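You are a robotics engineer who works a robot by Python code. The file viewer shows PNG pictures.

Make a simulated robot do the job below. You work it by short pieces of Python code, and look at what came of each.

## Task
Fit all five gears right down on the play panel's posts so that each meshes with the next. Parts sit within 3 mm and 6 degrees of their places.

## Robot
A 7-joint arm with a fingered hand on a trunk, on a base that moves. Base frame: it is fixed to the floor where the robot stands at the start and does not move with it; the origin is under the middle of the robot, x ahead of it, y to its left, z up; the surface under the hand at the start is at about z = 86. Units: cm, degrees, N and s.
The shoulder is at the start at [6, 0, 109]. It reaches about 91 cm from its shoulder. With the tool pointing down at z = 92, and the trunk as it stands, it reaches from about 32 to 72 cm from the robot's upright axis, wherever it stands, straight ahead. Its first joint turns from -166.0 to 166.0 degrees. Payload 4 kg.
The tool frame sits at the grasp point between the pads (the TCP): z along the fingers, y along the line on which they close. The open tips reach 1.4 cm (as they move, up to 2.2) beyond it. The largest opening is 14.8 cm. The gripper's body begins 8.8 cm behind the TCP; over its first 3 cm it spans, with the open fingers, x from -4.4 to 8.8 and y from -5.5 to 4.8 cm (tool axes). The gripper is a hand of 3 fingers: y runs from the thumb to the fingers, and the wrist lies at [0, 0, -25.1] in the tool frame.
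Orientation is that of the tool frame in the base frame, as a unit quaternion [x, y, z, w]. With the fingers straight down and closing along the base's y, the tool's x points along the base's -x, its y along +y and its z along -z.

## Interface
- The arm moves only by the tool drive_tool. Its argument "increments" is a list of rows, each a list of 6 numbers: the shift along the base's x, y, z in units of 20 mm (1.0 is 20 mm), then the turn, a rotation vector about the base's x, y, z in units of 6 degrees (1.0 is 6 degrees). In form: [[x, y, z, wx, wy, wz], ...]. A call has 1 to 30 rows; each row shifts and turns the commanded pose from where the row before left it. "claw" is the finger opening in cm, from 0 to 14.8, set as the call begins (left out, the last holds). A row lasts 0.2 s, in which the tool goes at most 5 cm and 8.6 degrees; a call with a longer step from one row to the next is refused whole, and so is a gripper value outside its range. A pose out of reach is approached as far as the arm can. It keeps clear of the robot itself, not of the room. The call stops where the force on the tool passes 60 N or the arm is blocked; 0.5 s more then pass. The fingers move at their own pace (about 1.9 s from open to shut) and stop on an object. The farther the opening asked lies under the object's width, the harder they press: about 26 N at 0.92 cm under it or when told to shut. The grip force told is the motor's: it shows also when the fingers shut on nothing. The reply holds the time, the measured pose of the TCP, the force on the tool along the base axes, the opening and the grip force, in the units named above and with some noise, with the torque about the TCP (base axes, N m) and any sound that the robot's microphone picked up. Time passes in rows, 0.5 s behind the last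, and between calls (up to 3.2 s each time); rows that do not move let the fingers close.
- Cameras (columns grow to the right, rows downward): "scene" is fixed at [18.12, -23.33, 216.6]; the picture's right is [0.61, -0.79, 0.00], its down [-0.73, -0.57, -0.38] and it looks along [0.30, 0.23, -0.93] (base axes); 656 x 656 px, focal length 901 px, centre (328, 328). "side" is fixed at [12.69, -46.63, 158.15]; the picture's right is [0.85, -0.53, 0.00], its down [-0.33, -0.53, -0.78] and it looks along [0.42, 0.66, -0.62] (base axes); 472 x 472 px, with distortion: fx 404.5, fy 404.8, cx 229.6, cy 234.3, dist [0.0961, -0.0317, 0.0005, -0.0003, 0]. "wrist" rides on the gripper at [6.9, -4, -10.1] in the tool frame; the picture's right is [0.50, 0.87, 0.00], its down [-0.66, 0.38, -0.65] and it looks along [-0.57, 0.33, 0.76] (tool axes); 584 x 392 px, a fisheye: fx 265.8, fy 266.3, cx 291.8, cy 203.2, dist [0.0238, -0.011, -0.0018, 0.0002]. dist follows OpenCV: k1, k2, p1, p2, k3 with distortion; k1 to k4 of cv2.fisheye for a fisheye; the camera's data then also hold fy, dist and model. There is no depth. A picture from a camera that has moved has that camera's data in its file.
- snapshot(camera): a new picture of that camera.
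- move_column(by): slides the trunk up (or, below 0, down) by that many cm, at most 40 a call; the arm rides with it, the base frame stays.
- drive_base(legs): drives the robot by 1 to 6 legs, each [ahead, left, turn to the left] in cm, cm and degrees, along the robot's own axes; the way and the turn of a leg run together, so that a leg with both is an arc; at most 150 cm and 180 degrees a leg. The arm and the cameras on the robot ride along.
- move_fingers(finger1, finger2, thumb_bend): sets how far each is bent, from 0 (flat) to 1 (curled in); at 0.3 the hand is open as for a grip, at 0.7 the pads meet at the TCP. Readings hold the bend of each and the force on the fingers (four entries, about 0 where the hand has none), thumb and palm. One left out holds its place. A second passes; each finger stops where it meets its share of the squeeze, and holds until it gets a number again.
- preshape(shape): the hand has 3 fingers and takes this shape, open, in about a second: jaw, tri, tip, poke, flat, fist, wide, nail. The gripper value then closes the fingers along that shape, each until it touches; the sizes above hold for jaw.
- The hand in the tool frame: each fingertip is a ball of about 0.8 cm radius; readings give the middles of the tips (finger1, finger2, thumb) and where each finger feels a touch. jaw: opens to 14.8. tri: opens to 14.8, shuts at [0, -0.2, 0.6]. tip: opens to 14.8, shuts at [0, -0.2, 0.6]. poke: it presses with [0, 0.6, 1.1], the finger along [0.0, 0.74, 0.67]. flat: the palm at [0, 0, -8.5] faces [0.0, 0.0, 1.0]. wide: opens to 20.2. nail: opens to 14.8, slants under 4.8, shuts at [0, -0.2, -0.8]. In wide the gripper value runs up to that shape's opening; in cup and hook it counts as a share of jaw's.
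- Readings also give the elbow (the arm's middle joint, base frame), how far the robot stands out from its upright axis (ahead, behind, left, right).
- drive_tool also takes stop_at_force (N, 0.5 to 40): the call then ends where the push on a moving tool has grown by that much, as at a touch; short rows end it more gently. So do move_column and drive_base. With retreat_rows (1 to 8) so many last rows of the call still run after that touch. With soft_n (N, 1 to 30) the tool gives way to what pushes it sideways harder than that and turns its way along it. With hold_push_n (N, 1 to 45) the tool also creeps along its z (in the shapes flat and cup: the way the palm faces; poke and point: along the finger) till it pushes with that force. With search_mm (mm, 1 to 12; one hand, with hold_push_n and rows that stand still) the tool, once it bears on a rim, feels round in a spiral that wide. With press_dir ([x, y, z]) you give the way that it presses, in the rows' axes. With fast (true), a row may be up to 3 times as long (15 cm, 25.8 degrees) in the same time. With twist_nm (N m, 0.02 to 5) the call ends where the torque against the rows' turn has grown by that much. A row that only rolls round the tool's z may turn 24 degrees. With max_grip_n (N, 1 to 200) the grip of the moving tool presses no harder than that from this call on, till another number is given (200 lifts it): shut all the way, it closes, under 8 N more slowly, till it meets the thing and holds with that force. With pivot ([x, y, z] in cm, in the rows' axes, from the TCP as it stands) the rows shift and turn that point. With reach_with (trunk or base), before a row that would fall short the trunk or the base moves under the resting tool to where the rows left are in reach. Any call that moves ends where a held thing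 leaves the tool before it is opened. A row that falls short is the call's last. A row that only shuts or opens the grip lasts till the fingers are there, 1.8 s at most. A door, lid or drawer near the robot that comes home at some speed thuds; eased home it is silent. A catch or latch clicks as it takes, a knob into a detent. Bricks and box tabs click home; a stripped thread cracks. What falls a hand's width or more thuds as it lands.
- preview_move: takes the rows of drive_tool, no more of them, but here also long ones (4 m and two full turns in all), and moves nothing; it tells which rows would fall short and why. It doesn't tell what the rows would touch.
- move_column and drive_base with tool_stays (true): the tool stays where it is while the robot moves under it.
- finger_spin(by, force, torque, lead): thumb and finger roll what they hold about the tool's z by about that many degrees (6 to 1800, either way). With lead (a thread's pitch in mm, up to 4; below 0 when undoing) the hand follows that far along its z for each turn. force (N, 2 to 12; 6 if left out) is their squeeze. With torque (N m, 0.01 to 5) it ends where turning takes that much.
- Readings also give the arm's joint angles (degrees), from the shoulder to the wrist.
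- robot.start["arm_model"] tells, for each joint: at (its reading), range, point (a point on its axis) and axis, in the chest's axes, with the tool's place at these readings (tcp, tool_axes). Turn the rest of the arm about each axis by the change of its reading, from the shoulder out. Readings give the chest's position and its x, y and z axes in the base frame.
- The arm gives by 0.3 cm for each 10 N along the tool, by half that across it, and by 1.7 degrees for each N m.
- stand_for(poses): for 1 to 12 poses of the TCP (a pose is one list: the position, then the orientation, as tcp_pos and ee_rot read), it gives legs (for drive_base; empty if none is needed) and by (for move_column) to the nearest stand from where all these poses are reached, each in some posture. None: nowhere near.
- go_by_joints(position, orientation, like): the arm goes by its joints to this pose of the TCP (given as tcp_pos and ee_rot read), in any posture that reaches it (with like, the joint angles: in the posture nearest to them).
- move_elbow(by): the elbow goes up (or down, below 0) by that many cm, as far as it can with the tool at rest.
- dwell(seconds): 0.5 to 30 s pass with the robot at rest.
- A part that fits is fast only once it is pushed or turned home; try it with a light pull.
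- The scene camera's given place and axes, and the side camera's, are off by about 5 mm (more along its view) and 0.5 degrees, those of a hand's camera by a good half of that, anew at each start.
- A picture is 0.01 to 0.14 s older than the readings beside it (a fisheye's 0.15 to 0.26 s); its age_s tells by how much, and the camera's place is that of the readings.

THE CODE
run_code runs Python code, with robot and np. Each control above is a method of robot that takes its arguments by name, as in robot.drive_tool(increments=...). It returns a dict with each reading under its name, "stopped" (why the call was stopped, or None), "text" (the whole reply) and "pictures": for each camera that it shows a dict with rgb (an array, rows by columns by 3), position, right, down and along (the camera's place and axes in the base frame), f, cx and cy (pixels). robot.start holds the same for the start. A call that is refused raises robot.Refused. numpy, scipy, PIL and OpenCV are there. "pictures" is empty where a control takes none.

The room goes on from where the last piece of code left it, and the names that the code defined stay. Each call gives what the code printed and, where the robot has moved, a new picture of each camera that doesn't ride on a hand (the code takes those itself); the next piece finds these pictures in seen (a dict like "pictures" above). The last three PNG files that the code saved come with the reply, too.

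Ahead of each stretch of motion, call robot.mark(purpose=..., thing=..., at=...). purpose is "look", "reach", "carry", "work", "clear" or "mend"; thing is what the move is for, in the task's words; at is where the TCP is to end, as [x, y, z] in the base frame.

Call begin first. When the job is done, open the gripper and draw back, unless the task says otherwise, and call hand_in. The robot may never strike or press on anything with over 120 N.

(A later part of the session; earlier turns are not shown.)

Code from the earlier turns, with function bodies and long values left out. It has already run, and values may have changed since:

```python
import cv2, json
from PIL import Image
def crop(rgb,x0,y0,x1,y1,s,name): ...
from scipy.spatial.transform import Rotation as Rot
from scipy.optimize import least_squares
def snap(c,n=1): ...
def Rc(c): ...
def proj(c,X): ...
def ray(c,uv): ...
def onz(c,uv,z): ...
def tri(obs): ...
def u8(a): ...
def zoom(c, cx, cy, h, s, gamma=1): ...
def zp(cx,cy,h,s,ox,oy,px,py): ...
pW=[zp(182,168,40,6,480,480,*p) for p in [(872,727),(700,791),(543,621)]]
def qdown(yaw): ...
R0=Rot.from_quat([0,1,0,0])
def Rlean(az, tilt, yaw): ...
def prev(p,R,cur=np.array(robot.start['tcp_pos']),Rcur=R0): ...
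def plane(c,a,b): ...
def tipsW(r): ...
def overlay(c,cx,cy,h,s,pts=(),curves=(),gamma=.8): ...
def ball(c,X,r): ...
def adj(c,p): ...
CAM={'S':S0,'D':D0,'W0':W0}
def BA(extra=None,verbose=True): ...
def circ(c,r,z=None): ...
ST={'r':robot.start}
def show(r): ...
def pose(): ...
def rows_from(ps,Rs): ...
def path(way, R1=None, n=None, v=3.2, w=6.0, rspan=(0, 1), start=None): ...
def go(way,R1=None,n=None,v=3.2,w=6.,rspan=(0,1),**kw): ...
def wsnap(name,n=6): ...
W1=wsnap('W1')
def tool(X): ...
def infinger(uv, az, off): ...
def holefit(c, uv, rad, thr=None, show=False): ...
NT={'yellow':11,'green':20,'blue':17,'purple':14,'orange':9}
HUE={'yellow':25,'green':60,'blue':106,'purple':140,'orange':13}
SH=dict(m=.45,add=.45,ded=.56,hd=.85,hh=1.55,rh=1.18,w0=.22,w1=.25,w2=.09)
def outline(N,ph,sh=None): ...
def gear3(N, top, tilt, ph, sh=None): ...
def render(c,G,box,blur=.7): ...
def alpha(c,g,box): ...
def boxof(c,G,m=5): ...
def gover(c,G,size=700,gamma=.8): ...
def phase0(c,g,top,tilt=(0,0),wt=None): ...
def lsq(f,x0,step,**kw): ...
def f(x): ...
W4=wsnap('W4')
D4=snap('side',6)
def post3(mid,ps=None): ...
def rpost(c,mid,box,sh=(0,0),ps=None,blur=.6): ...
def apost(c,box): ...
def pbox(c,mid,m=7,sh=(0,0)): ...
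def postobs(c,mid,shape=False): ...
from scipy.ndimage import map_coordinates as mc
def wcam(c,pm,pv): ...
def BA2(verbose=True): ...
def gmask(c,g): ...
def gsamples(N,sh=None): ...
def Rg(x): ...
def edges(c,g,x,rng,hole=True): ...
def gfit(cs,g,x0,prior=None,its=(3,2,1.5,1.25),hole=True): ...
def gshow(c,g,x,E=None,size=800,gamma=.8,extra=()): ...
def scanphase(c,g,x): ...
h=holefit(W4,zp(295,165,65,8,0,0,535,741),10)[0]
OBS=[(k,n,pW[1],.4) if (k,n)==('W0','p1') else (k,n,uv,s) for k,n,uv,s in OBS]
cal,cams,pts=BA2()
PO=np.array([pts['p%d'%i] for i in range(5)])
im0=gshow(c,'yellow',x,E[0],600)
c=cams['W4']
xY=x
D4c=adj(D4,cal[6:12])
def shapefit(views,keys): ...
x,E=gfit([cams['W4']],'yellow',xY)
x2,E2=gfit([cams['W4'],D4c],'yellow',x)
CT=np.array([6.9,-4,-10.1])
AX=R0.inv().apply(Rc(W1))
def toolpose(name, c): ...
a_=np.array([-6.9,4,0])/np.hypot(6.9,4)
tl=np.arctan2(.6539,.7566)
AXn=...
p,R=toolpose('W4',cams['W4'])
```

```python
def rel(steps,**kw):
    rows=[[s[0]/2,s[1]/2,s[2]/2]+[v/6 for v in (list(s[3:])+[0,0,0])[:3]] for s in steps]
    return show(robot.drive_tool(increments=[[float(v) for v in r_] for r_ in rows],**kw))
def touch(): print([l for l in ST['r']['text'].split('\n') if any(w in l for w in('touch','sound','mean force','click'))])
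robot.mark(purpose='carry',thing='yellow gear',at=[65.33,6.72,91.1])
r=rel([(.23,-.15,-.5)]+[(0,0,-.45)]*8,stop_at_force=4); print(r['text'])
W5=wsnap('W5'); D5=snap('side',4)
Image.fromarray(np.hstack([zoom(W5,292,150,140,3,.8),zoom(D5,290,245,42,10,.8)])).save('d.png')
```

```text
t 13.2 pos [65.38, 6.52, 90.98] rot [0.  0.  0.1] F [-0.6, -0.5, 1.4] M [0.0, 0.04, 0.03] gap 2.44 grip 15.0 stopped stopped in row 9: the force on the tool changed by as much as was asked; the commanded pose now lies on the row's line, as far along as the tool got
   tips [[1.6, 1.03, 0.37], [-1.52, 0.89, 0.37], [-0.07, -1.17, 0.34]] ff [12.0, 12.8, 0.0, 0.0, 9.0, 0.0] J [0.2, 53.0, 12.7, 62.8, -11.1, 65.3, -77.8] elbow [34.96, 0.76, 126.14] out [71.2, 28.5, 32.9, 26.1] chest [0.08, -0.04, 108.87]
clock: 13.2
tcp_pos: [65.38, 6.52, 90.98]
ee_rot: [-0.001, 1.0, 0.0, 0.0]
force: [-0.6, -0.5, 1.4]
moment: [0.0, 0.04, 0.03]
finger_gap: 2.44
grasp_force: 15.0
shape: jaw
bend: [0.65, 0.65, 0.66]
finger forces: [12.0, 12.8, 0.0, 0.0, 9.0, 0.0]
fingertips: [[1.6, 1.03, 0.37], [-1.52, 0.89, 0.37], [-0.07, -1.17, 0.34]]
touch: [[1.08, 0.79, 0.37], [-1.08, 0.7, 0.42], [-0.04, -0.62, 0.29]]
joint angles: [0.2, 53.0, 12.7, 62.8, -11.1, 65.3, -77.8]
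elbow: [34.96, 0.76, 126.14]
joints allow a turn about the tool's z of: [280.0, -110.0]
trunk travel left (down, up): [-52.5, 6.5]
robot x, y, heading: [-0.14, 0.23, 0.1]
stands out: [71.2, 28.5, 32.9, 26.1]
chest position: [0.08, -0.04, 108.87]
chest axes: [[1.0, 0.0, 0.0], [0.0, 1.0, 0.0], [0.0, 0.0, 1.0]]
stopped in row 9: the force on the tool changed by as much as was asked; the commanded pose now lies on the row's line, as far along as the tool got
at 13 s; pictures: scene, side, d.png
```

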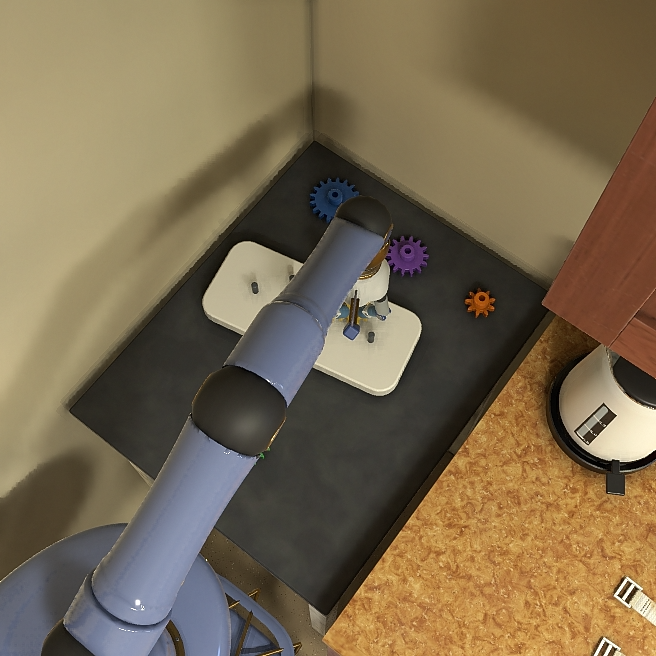

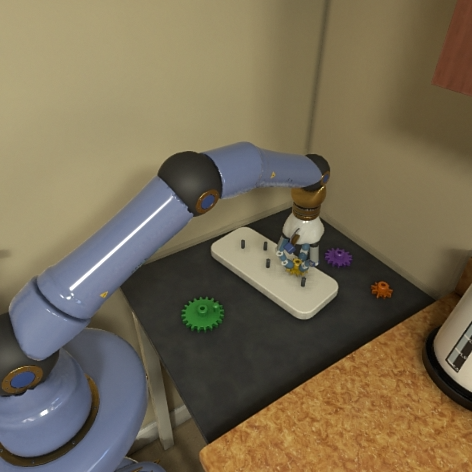

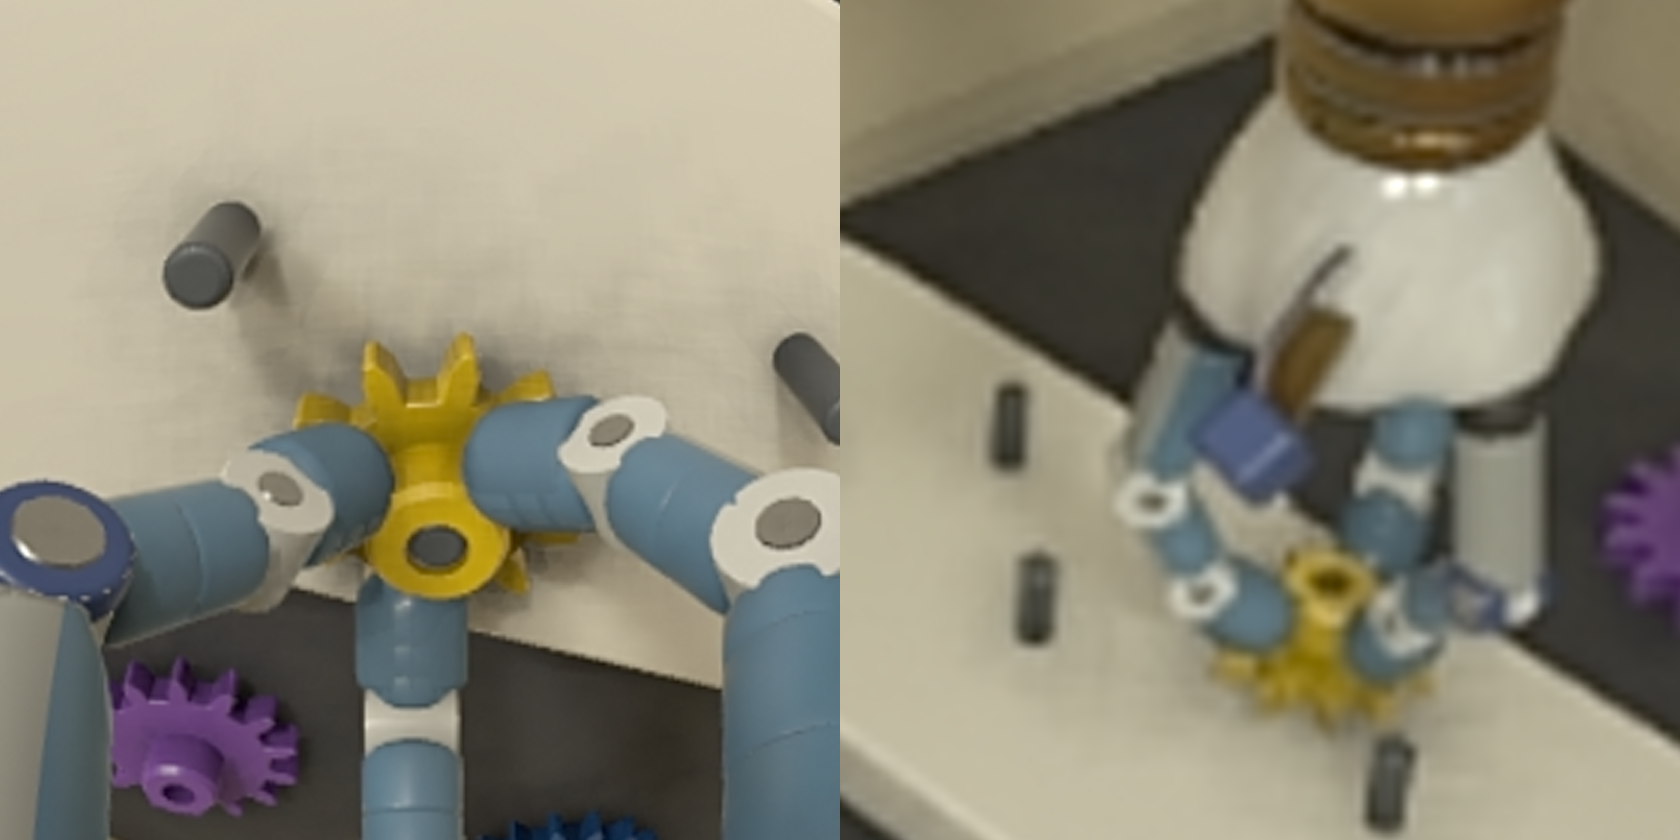

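```python
AXn=np.array([[.4997,.8662,0],[-.6558,.3781,-.6535],[-.5659,.3267,.757]]); U,_,Vt=np.linalg.svd(AXn); AXn=U@Vt
def locate(name,posts=(),holes=(),extra=()):
    c0=wcam(CAM[name],cal[12:18],np.zeros(6)); L=[]
    for i in posts:
        u,co=postobs(c0,PO[i]); L.append((PO[i],u,.3 if co<12 else .8))
    for X,uv,rad in holes: L.append((X,holefit(CAM[name],uv if uv is not None else proj(c0,X)[0],rad)[0],.35))
    L+=list(extra)
    def f(x):
        c=wcam(CAM[name],cal[12:18],x)
        return np.r_[np.concatenate([(proj(c,X)[0]-u)/s for X,u,s in L]),x/np.array([.12,.12,.12,.08,.08,.08])]
    s=least_squares(f,np.zeros(6)); c=wcam(CAM[name],cal[12:18],s.x); cams[name]=c
    print(name,'shift',np.round(s.x,2),'res',np.round(s.fun[:-6],1)); p,R=toolpose(name,c); print('   tool',np.round(p,2),np.round((R*R0.inv()).as_rotvec(degrees=True),2)); return c,p,R
print('W2 tool',toolpose('W2',cams['W2'])[0])
c,p5,R5=locate('W5',posts=(4,2))
x,E=gfit([c],'yellow',np.r_[PO[3][:2],91.2,0,0,3.4]); 
# green's phase and knob on the table
xG,E=gfit([cams['W0'],cams['S'],cams['W1']],'green',np.r_[pts['green'],0,0,scanphase(cams['W0'],'green',np.r_[pts['green'],0,0,0])])
print('knob',tri([(cams['W1'],np.array(zp(70,35,50,7,0,0,195,543))),(cams['S'],np.array(zp(239,435,40,6,0,0,348,160))),(cams['W0'],np.array(zp(186,30,40,6,0,0,103,283)))]))
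```

```text
W2 tool [40.66232549 26.4777303  88.39174112]
W5 shift [ 0.07  0.   -0.03 -0.   -0.01 -0.01] res [ 0.1 -0.1 -0.3  0.3]
   tool [65.41  6.7  91.07] [ 0.01  0.01 -0.05]
yellow fit [65.38  7.01 91.22 -0.26  0.26  3.37] sd [0.02 0.01 0.02 0.27 0.28 0.2 ] n [152] med 0.15
green fit [39.65  8.65 88.42  0.25 -0.17 12.8 ] sd [0.   0.01 0.01 0.14 0.13 0.05] n [363, 562, 276] med 0.13
knob (array([42.41536571,  7.39200047, 88.99842946]), [array([ 0.8, -0.3]), array([-0.2, -0.3]), array([-0.6, -0.2])])
at 13 s; pictures: none, as the robot has not moved
```

```python
CMD={'p':p5.copy(),'R':R0}   # my own account of the commanded pose, in the refined frame
def mv(way,R1=None,n=None,v=3.2,w=6.,rspan=(0,1),pre=0,post=0,**kw):
    R1=R1 if R1 is not None else CMD['R']
    rows=[[0.]*6]*pre+path(way,R1,n,v,w,rspan,start=(CMD['p'],CMD['R']))+[[0.]*6]*post
    r=show(robot.drive_tool(increments=rows,**kw)); CMD['p']=np.array(way[-1],float); CMD['R']=R1
    if r['stopped']: print('!! stopped; CMD from reading'); CMD['p']=np.array(r['tcp_pos'])
    else: print('   reading - account',np.round(np.array(r['tcp_pos'])-CMD['p'],2))
    return r
robot.mark(purpose='clear',thing='yellow gear',at=[65.4,6.8,95.5])
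r=mv([(65.41,6.75,91.15),(65.41,6.8,95.0)],n=3,pre=2,claw=3.7)
W6=wsnap('W6')
Image.fromarray(u8(cv2.resize(W6['rgb'],None,fx=2,fy=2,interpolation=cv2.INTER_CUBIC))).save('d.png')
robot.mark(purpose='reach',thing='green gear',at=[39.65,8.45,88.5])
r=mv([(63.5,7,96.3),(39.65,8.45,96.),(39.65,8.45,91.3)])
W7=wsnap('W7'); c=wcam(W7,cal[12:18],np.zeros(6))
c,p,R=locate('W7',holes=[(pts['green'],None,8.5)])
x,E=gfit([c],'green',xG); print('hub in tool',R.inv().apply(x[:3]-p))
Image.fromarray(gshow(c,'green',x,E[0],900)).save('e.png')
```

```text
t 15.4 pos [65.35, 6.63, 95.06] rot [0.  0.  0.1] F [0.8, 0.0, 0.2] M [-0.01, 0.02, -0.02] gap 3.88 grip 0.0 stopped None
   tips [[2.35, 1.24, 0.57], [-2.31, 1.39, 0.58], [-0.05, -2.62, 0.62]] ff [0.0, 0.0, 0.1, 0.0, 0.0, 0.1] J [0.2, 50.4, 13.1, 60.4, -10.7, 70.2, -78.1] elbow [34.04, 0.75, 127.6] out [71.6, 28.5, 32.9, 26.1] chest [0.09, -0.03, 108.87]
   reading - account [-0.06 -0.17  0.06]
t 18.2 pos [39.6, 8.28, 91.23] rot [0.  0.1 0.1] F [0.8, 0.4, -0.5] M [0.02, 0.01, 0.01] gap 3.85 grip 0.1 stopped None
   tips [[2.35, 1.24, 0.57], [-2.31, 1.39, 0.58], [-0.05, -2.62, 0.62]] ff [0.0, 0.1, 0.0, 0.1, 0.0, 0.1] J [1.3, 16.5, 16.6, 128.3, -7.8, 36.2, -68.9] elbow [18.97, 0.95, 140.34] out [45.9, 28.5, 33.0, 26.1] chest [0.1, -0.03, 108.87]
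   reading - account [-0.05 -0.17 -0.07]
W7 shift [ 0.03  0.02  0.02  0.   -0.   -0.  ] res [-0.   0.1]
   tool [39.58  8.35 91.28] [-0.02  0.03  0.02]
green fit [39.6   8.73 88.58 -0.62  0.9  12.9 ] sd [0.01 0.01 0.03 0.31 0.41 0.09] n [169] med 0.23
hub in tool [-0.02343267  0.37412154  2.69410549]
at 18 s; pictures: scene, side, d.png, e.png
```

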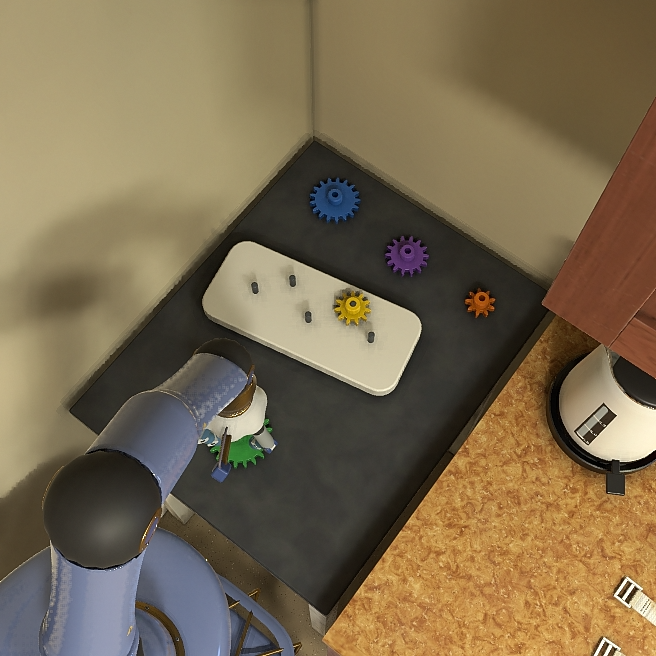

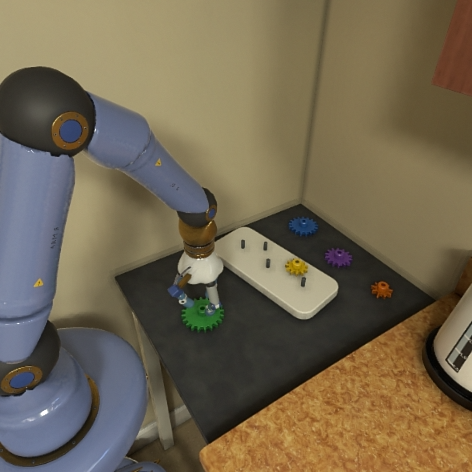

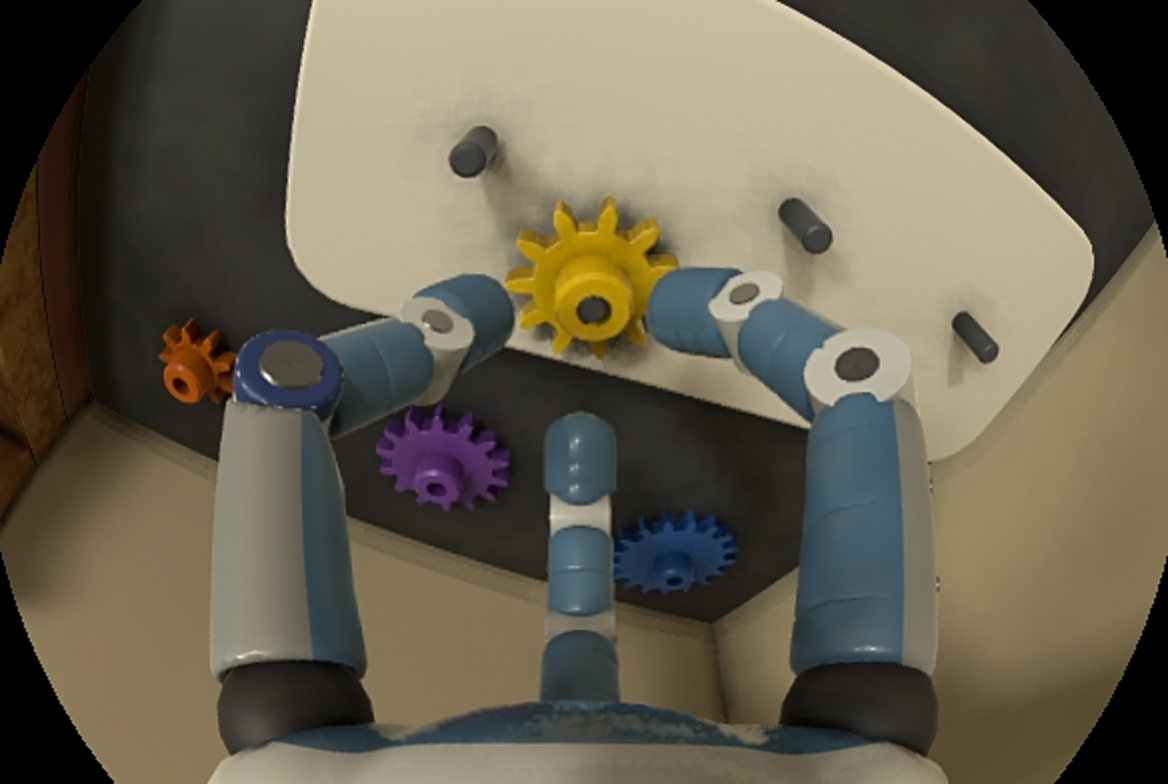

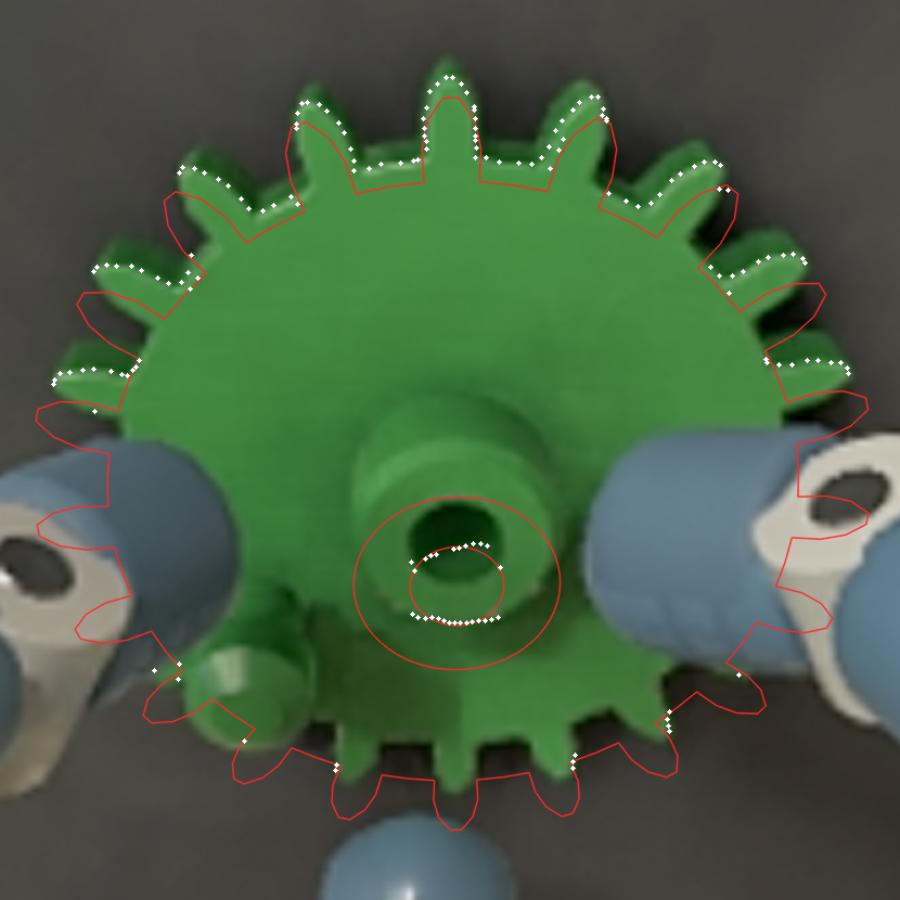

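```python
W8=wsnap('W8'); print(W7['position'],W8['position'],W7['age_s'],W8['age_s'],W7['sd'],W8['sd'])
s_=robot.snapshot(camera='wrist'); print(s_['text'],s_['taken'])
c=wcam(W8,cal[12:18],np.zeros(6))
Image.fromarray(np.hstack([gshow(wcam(W7,cal[12:18],np.zeros(6)),'green',xG,None,800),gshow(c,'green',xG,None,800)])).save('e.png')
```

```text
[ 32.66   4.34 101.36] [ 32.66   4.34 101.36] 0.235 0.235 3.1021736 3.497164
taken
at 18 s; pictures: e.png
```

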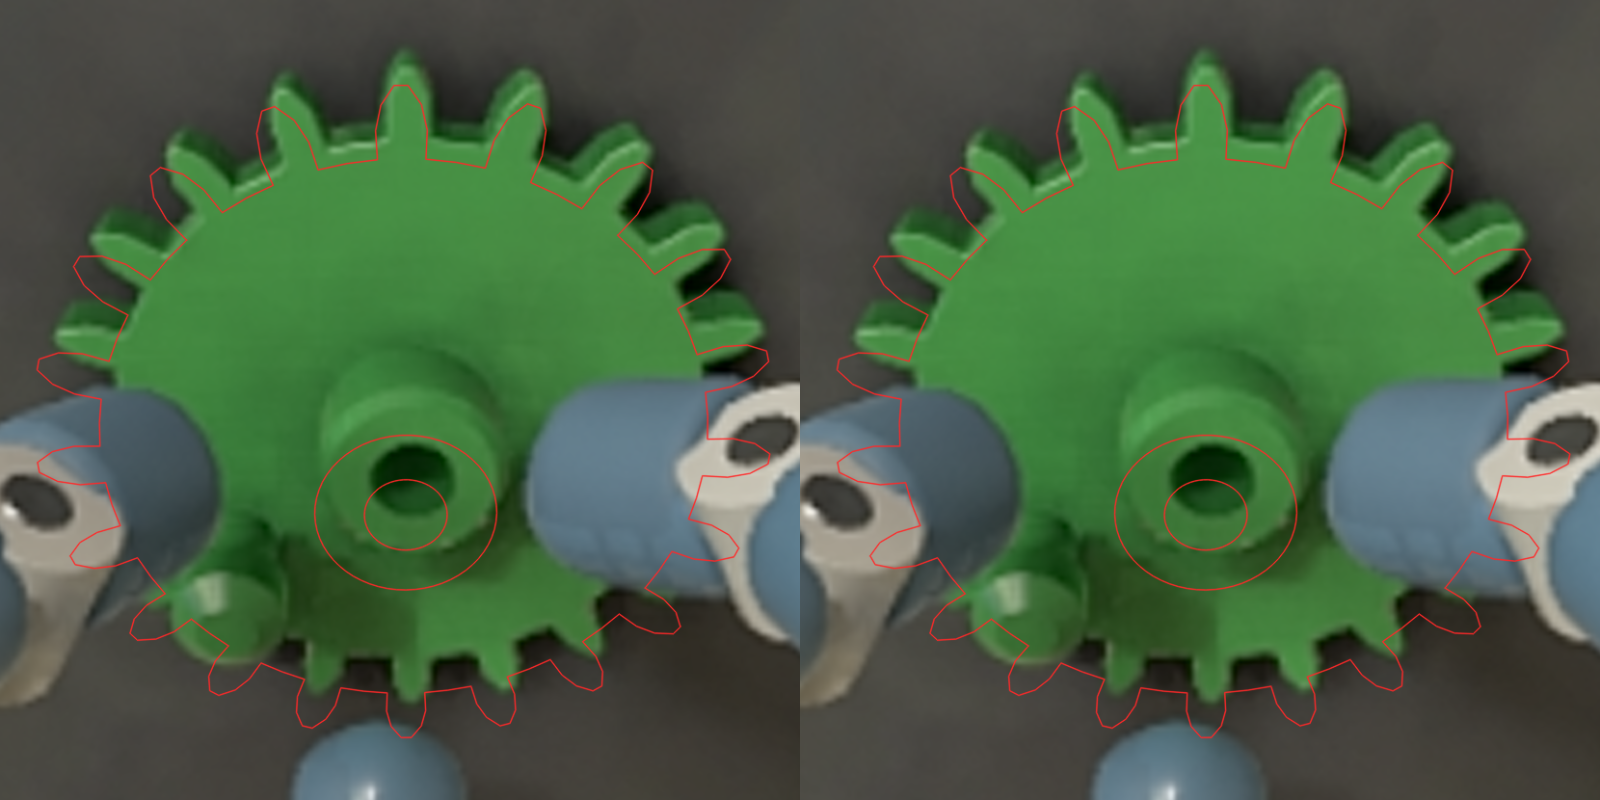

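```python
print({k:CAM[k]['age_s'] for k in CAM})
c=wcam(W7,cal[12:18],np.zeros(6))
x0=xG.copy(); x0[2]-=.65
x,E=gfit([c],'green',x0); print('apparent shift',x[:3]-xG[:3])
print(path([(63.5,7,96.3),(39.65,8.45,96.),(39.65,8.45,91.3)],R0,start=(np.array([65.41,6.8,95]),R0))[-3:])
print(path([(40.45,26.16,96.5),(63,8.3,96.5),(65.12,6.67,94.6)],R0,start=(np.array([40.45,26.16,88.26]),R0))[-3:])
Image.fromarray(gshow(c,'green',x,E[0],800)).save('e.png')
```

```text
{'S': 0.081, 'D': 0.073, 'W0': 0.224, 'W1': 0.218, 'W2': 0.216, 'W4': 0.236, 'W5': 0.215, 'W6': 0.226, 'W7': 0.235, 'W8': 0.235}
green fit [ 3.954e+01  8.700e+00  8.772e+01 -1.300e-01  5.000e-02  1.286e+01] sd [0.01 0.01 0.01 0.14 0.14 0.05] n [395] med 0.13
apparent shift [-0.11148974  0.04617885 -0.70215141]
[[-1.030116055543676, 0.0626276008611466, -0.581356317859111, 0.0, 0.0, 0.0], [-0.1874927112043956, 0.011398927934857639, -0.9643993415110828, 0.0, 0.0, 0.0], [0.0, 0.0, -0.7129990221510241, 0.0, 0.0, 0.0]]
[[0.8225377671689955, -0.647287623892888, -0.1617044776560661, 0.0, 0.0, 0.0], [0.626308084679529, -0.48676486268733354, -0.35935484203134394, 0.0, 0.0, 0.0], [0.4278684313346659, -0.32914444982938695, -0.376880271049572, 0.0, 0.0, 0.0]]
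at 18 s; pictures: e.png
```

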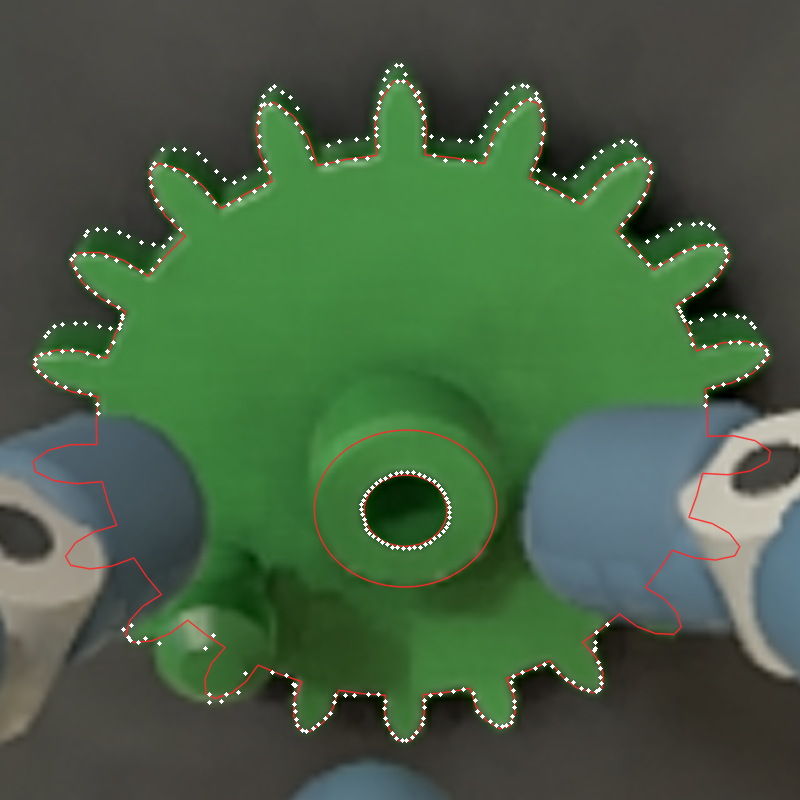

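```python
AM=robot.start['arm_model']
def FK(J,chest=(.08,-.03,108.87)):
    p=np.array(AM['tcp'],float); R=Rot.from_matrix(np.array(AM['tool_axes']).T); el=np.array(AM['point'][3],float)
    for i in range(6,-1,-1):
        Ri=Rot.from_rotvec(np.array(AM['axis'][i])*np.radians(J[i]-AM['at'][i])); o=np.array(AM['point'][i])
        p=Ri.apply(p-o)+o; R=Ri*R
    return p+chest,R
for k in ('W1','W2','W4','W5','W6','W7'):
    r_=CAM[k]['read']; print(k,np.round(FK(r_['joint angles'])[0],2),r_['tcp_pos'],np.round(toolpose(k,cams[k])[0],2) if k in cams else '')
robot.mark(purpose='reach',thing='green gear',at=[39.65,8.45,88.45])
r=mv([(39.65,8.45,88.47)],n=4,stop_at_force=4); touch()
if r['stopped'] is None:
    r=show(robot.drive_tool(increments=[[0]*6]*5,claw=0,max_grip_n=15)); touch()
W9=wsnap('W9'); Image.fromarray(u8(cv2.resize(W9['rgb'],None,fx=2,fy=2,interpolation=cv2.INTER_CUBIC))).save('d.png')
```

```text
W1 [40.88 26.05 93.85] [40.81, 26.18, 93.96] [40.83 26.22 93.94]
W2 [40.68 26.33 88.33] [40.68, 26.38, 88.56] [40.66 26.48 88.39]
W4 [65.22  6.56 94.77] [65.09, 6.67, 94.78] [65.1   6.88 94.89]
W5 [65.43  6.53 90.98] [65.38, 6.52, 90.98] [65.41  6.7  91.07]
W6 [65.42  6.55 95.  ] [65.35, 6.63, 95.06] 
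W7 [39.66  8.15 91.1 ] [39.6, 8.28, 91.23] [39.58  8.35 91.28]
t 19.7 pos [39.75, 8.27, 88.57] rot [0.  0.  0.1] F [0.4, -0.3, -0.1] M [-0.02, -0.01, 0.02] gap 3.85 grip 0.0 stopped None
   tips [[2.35, 1.24, 0.57], [-2.31, 1.39, 0.58], [-0.05, -2.62, 0.62]] ff [0.1, 0.4, 0.0, 0.1, 0.1, 0.0] J [-0.1, 20.5, 15.4, 129.2, -10.2, 31.4, -66.7] elbow [20.98, 1.01, 139.09] out [45.9, 28.5, 33.0, 26.1] chest [0.08, -0.03, 108.87]
   reading - account [ 0.1  -0.18  0.1 ]
['touch: [-, [-2.31, 1.02, 1.54], -]']
t 22.1 pos [39.76, 8.27, 88.54] rot [0.  0.  0.1] F [-0.2, 0.7, 0.5] M [0.01, -0.01, -0.01] gap 1.81 grip 15.1 stopped None
   tips [[1.61, 0.89, 0.42], [-1.73, 0.86, 0.5], [-0.07, -1.18, 0.52]] ff [12.5, 13.5, 0.0, 0.0, 11.7, 0.0] J [-0.1, 20.5, 15.4, 129.2, -10.2, 31.4, -66.7] elbow [20.98, 1.01, 139.09] out [45.4, 28.5, 33.0, 26.1] chest [0.09, -0.03, 108.87]
['mean force: [-0.04, -0.06, 0.61]', 'touch: [[1.13, 0.77, 0.53], [-1.24, 0.75, 0.51], [0.24, -0.66, 0.5]]']
at 22 s; pictures: scene, side, d.png
```

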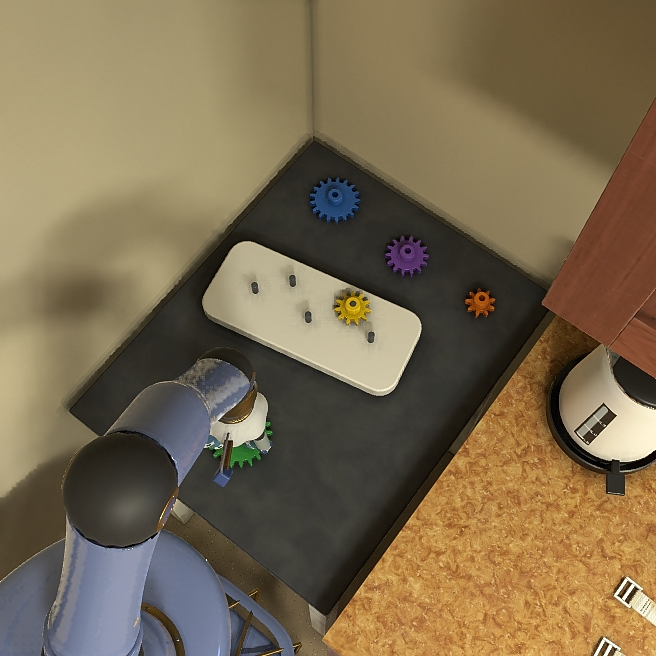

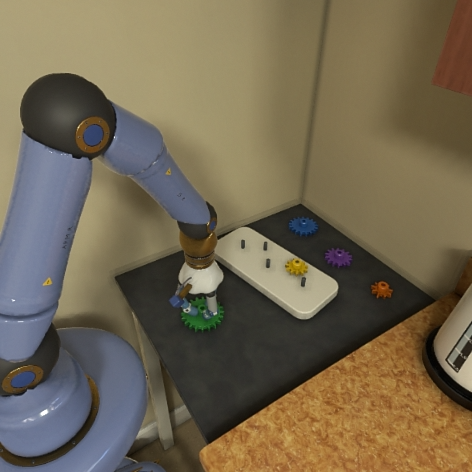

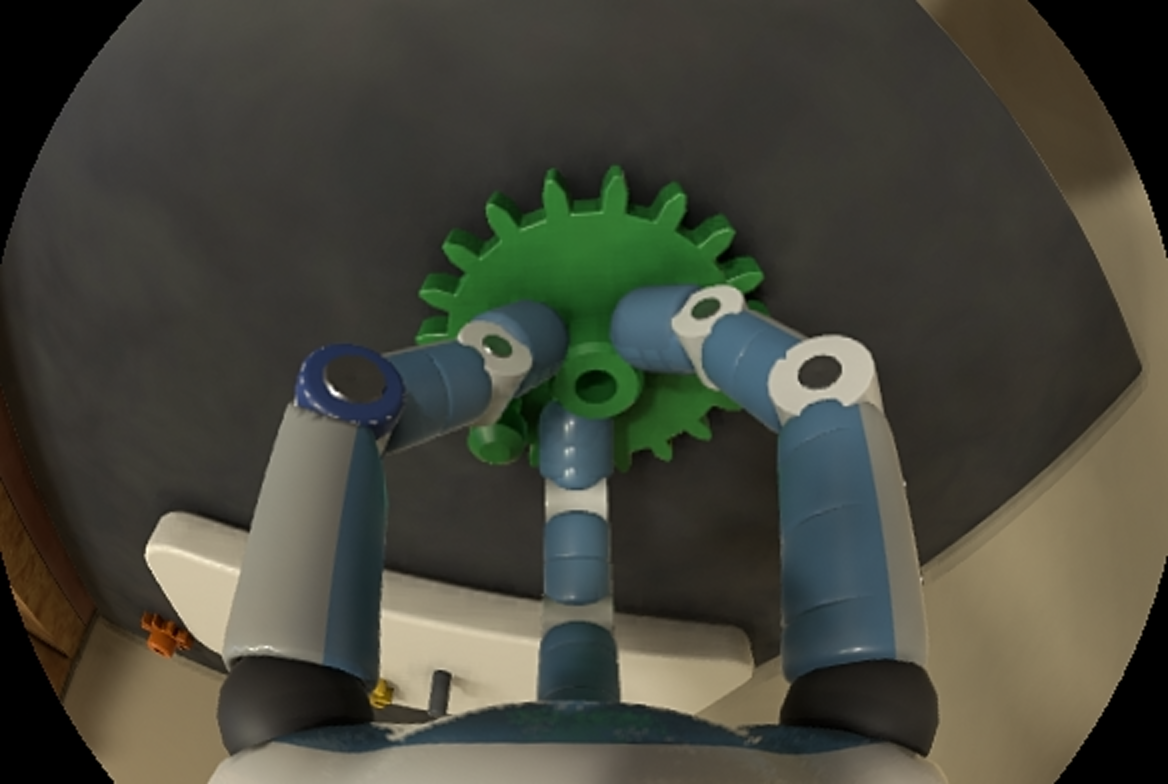

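```python
OFF=np.array([-.02,.17,.08])
def fkpose(r=None):
    r=r or ST['r']; p,R=FK(r['joint angles'],(.08,-.03,r['chest position'][2]) if 'BASE' not in globals() else BASE(r)); return p+OFF,Rot.from_quat(r['ee_rot'])
def toolcam(c,p=np.zeros(3),R=Rot.identity()):
    raw=adj(dict(position=CT,right=AXn[0],down=AXn[1],along=AXn[2]),cal[12:18]); c=dict(c)
    c['position']=p+R.apply(raw['position']); c['right'],c['down'],c['along']=R.apply(Rc(raw)); return c
def fixsnap(k,n=6):
    c=snap({'S':'scene','D':'side'}[k],n); c.update({q:cams[k][q] for q in('position','right','down','along')}); return c
def inhand(x,p,R): return R.inv().apply(x[:3]-p),R.inv()*Rg(x)
def tool_for(H,top,ph):
    R=Rot.from_euler('z',ph,degrees=True)*H[1].inv(); return np.array(top)-R.apply(H[0]),R
def meshphase(gA,pA,phA,gB,pB,near):
    al=np.degrees(np.arctan2(pB[1]-pA[1],pB[0]-pA[0])); a=(al-phA)*NT[gA]/360
    ph=al+180-(0.5-a)*360/NT[gB]; P_=360/NT[gB]; return near+(ph-near+P_/2)%P_-P_/2
p,R=fkpose(); c=toolcam(W9,p,R); print(p)
x=np.r_[onz(c,holefit(W9,(298,191),10)[0],88.45)[0],0,0,0]; x[5]=scanphase(c,'green',x)
x,E=gfit([c],'green',x); H=inhand(x,p,R); print('in tool',H[0]); xG=x
S9=fixsnap('S'); ZT=91.22
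xY,E2=gfit([S9],'yellow',np.r_[PO[3][:2],ZT,0,0,3.4],prior=[.1,.1,.03,.3,.3,30],hole=False)
c6=locate('W6',posts=(4,2,0))[0]; xY6,E6=gfit([c6],'yellow',np.r_[PO[3][:2],ZT,0,0,3.4],hole=False)
ph=meshphase('yellow',PO[3],xY6[5],'green',PO[2],x[5]); print('green phase',x[5],'->',ph)
Image.fromarray(np.hstack([gshow(c,'green',x,E[0],600),gshow(S9,'yellow',xY,E2[0],600),gshow(c6,'yellow',xY6,E6[0],600)])).save('e.png')
```

```text
[39.66259397  8.43836495 88.45696803]
green fit [3.968e+01 8.780e+00 8.852e+01 6.000e-02 3.800e-01 6.600e+00] sd [0.01 0.   0.01 0.11 0.13 0.05] n [375] med 0.13
in tool [-0.01548429  0.34397922 -0.06149914]
yellow fit [ 6.530e+01  7.040e+00  9.122e+01  8.000e-02 -7.000e-02  2.890e+00] sd [0.02 0.01 0.03 0.28 0.28 0.21] n [271] med 0.15
W6 shift [ 0.13 -0.05 -0.35 -0.04 -0.01 -0.06] res [ 0.9 -0.8 -0.1  0.1 -1.   0.1]
   tool [65.42  6.72 94.69] [-0.06 -0.09  0.01]
yellow fit [65.36  7.02 91.22  0.21  0.45  3.14] sd [0.01 0.02 0.04 0.39 0.38 0.13] n [229] med 0.14
green phase 6.604753745175285 -> 10.243151622043964
at 22 s; pictures: e.png
```

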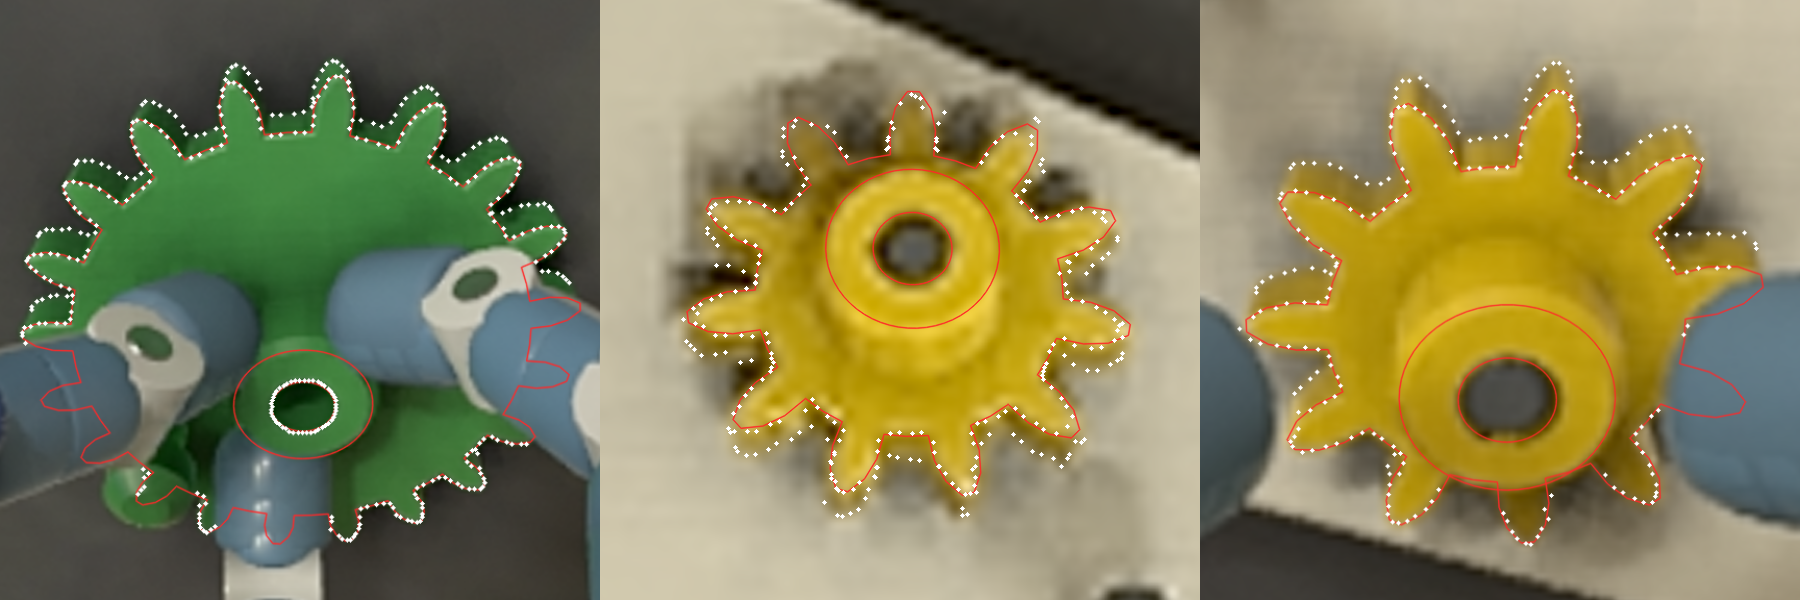

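```python
CMD['p'],CMD['R']=p.copy(),R0
Rt=Rot.from_euler('z',ph-xG[5],degrees=True)*R0
pt=np.r_[PO[2][:2]+[.03,0],94.4]-Rt.apply(H[0]); print(pt)
robot.mark(purpose='carry',thing='green gear',at=[float(pt[0]),float(pt[1]),91.1])
r=mv([(p[0],p[1],96.),(pt[0]-2,pt[1]-.3,96.),pt],Rt,post=1,rspan=(.15,.9)); touch()
W10=wsnap('W10'); p,R=fkpose(); c=toolcam(W10,p,R); print('fk',p)
Image.fromarray(overlay(c,292,196,292,2,[PO])[192:192+784]).save('d.png')
```

```text
[59.86790312 11.08430292 94.33850086]
t 24.8 pos [59.85, 10.9, 94.32] rot [0.  0.2 3.4] F [-0.2, 0.1, -0.3] M [-0.06, -0.01, 0.02] gap 1.84 grip 15.3 stopped None
   tips [[1.61, 0.89, 0.42], [-1.7, 1.03, 0.49], [-0.01, -1.1, 0.51]] ff [14.6, 15.7, 0.2, 0.1, 10.7, 0.0] J [-1.7, 42.2, 15.8, 77.6, -11.8, 62.1, -74.4] elbow [31.38, 1.68, 131.86] out [65.5, 28.5, 33.0, 26.1] chest [0.08, -0.03, 108.87]
   reading - account [-0.02 -0.18 -0.02]
['touch: [[1.14, 0.73, 0.55], [-1.25, 0.8, 0.62], [0.13, -0.66, 0.5]]']
fk [59.84605129 11.13833324 94.36096309]
at 25 s; pictures: scene, side, d.png
```

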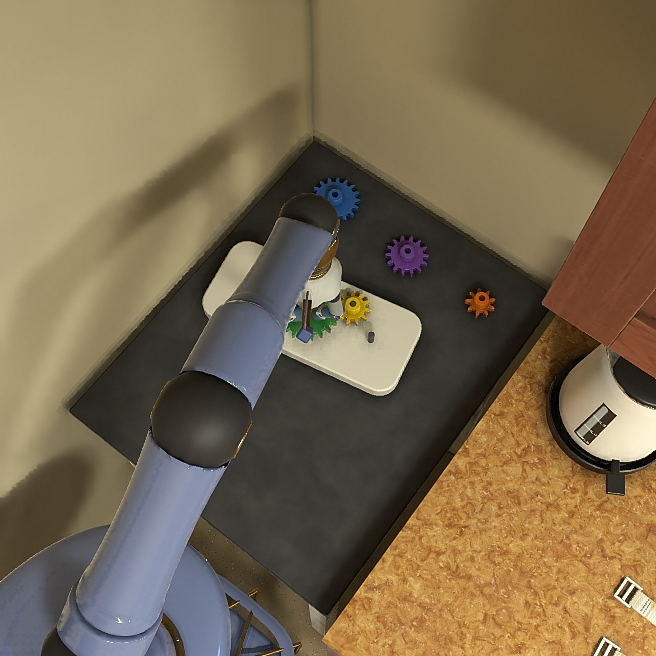

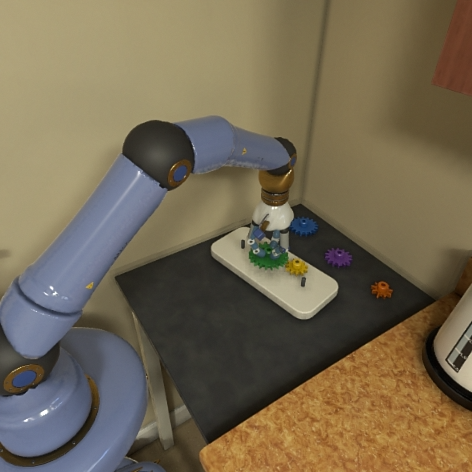

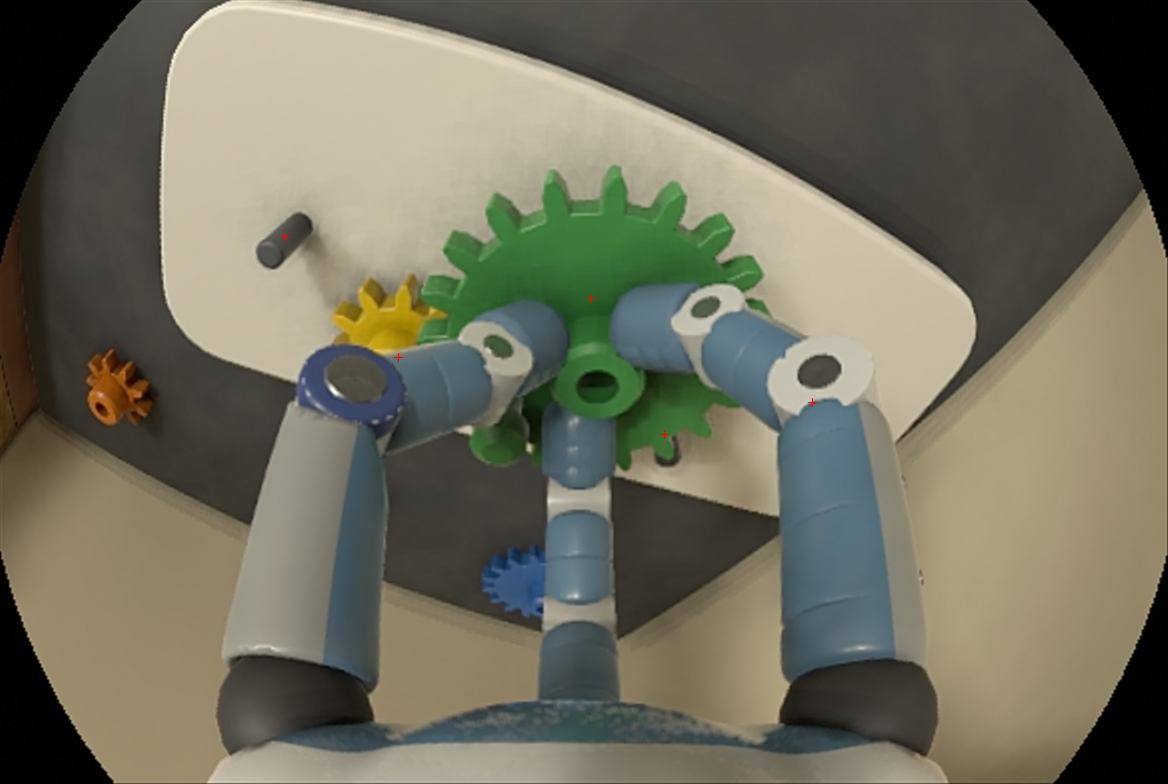

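```python
def locate2(name,posts=(),holes=(),extra=(),sp=.08):
    p,R=fkpose(CAM[name]['read']); c0=toolcam(CAM[name],p,R); L=[]
    for i in posts:
        u,co=postobs(c0,PO[i]); L.append((PO[i],u,.3 if co<12 else .8))
    for X,uv,rad in holes: L.append((X,holefit(CAM[name],uv if uv is not None else proj(c0,X)[0],rad)[0],.4))
    L+=list(extra)
    g=lambda x: toolcam(CAM[name],p+x[:3],Rot.from_rotvec(x[3:],degrees=True)*R)
    def f(x):
        c=g(x); return np.r_[np.concatenate([(proj(c,X)[0]-u)/s for X,u,s in L]),x/np.array([sp,sp,sp,.08,.08,.08])]
    s=least_squares(f,np.zeros(6)); c=g(s.x); cams[name]=c; p=p+s.x[:3]; R=Rot.from_rotvec(s.x[3:],degrees=True)*R
    print(name,'shift',np.round(s.x,2),'res',np.round(s.fun[:-6],1),'tool',np.round(p,2)); return c,p,R
c,p,R=locate2('W10',posts=(4,),holes=[(pts['orange'],(52,203),4)])
x0=np.r_[p+R.apply(H[0]),0,0,ph]
x,E=gfit([c],'green',x0); print('in tool',inhand(x,p,R)[0])
D10=fixsnap('D'); x2,E2=gfit([c,D10],'green',x)
xy,E3=gfit([c],'yellow',xY6,prior=[1,1,1,.3,.3,30],hole=False)
bot=x[:3]+Rg(x).apply([0,0,-2.33]); print('bore bottom',bot,'need',PO[2][:2]-bot[:2],'phase',x[5],ph)
Image.fromarray(np.hstack([gshow(c,'green',x,E[0],600),gshow(D10,'green',x,E2[1],600),gshow(c,'yellow',xy,E3[0],600)])).save('e.png')
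```

```text
W10 shift [-0.04 -0.02 -0.05  0.02  0.02  0.01] res [-0.5 -0.5  0.5 -0.1] tool [59.81 11.12 94.31]
green fit [59.8  11.53 94.35 -0.77  0.64 10.31] sd [0.01 0.   0.01 0.11 0.13 0.06] n [351] med 0.14
in tool [-0.01765028  0.41182923 -0.03879536]
green fit [59.8  11.53 94.36 -0.78  0.69 10.3 ] sd [0.01 0.   0.01 0.1  0.12 0.06] n [351, 299] med 0.15
yellow fit [65.43  7.07 91.09  0.29  0.37  3.37] sd [0.07 0.02 0.1  0.28 0.28 0.34] n [90] med 0.15
bore bottom [59.7763691  11.49782359 92.02279368] need [ 0.05515839 -0.06925214] phase 10.306265812986824 10.243151622043964
at 25 s; pictures: e.png
```

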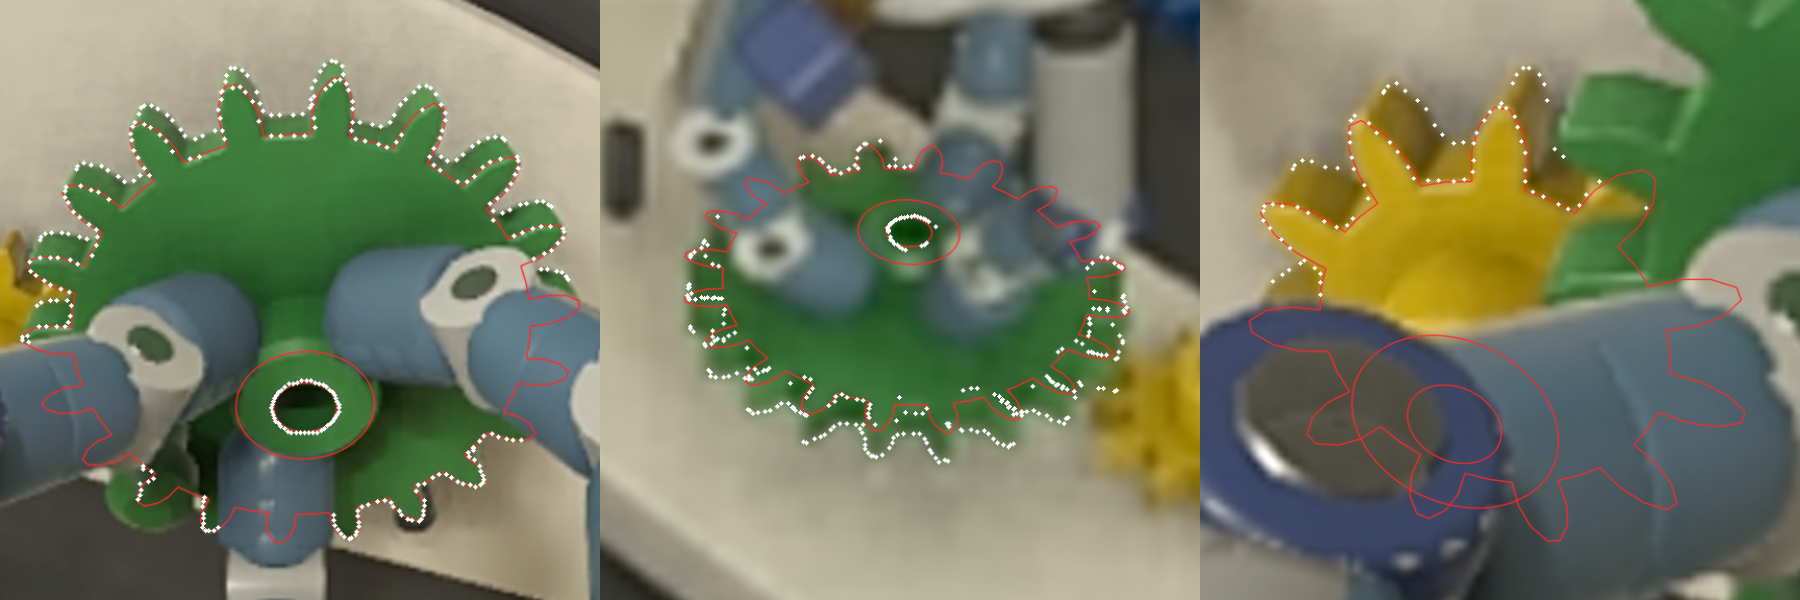

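```python
robot.mark(purpose='carry',thing='green gear',at=[59.88,11.05,91.15])
r=rel([(.06,-.08,-.4)]+[(0,0,-.45)]*7,stop_at_force=4); touch()
W11=wsnap('W11'); p,R=fkpose(); c=toolcam(W11,p,R); print('fk',p)
x,E=gfit([c],'green',np.r_[p+R.apply(H[0]),0,0,ph],hole=False)
Image.fromarray(u8(cv2.resize(W11['rgb'],None,fx=2,fy=2,interpolation=cv2.INTER_CUBIC))).save('d.png')
```

```text
t 26.1 pos [59.94, 10.99, 93.63] rot [0.  0.2 3.4] F [0.8, 0.5, -0.7] M [-0.02, 0.0, -0.01] gap 1.85 grip 14.8 stopped stopped in row 4: the force on the tool changed by as much as was asked; the commanded pose now lies on the row's line, as far along as the tool got
   tips [[1.61, 0.89, 0.42], [-1.7, 1.03, 0.49], [0.0, -1.07, 0.43]] ff [15.0, 15.7, 0.1, 0.1, 10.8, 0.0] J [-1.7, 42.9, 15.7, 77.9, -12.0, 61.1, -74.3] elbow [31.36, 1.96, 131.35] out [65.6, 28.5, 33.0, 26.1] chest [0.1, -0.03, 108.87]
['touch: [[1.1, 0.8, 0.54], [-1.17, 0.82, 0.5], [0.09, -0.6, 0.44]]']
fk [59.91937464 11.09997133 93.53250848]
green fit [59.9  11.55 93.57 -1.55  0.43  9.34] sd [0.01 0.01 0.01 0.12 0.14 0.06] n [301] med 0.14
at 26 s; pictures: scene, side, d.png
```

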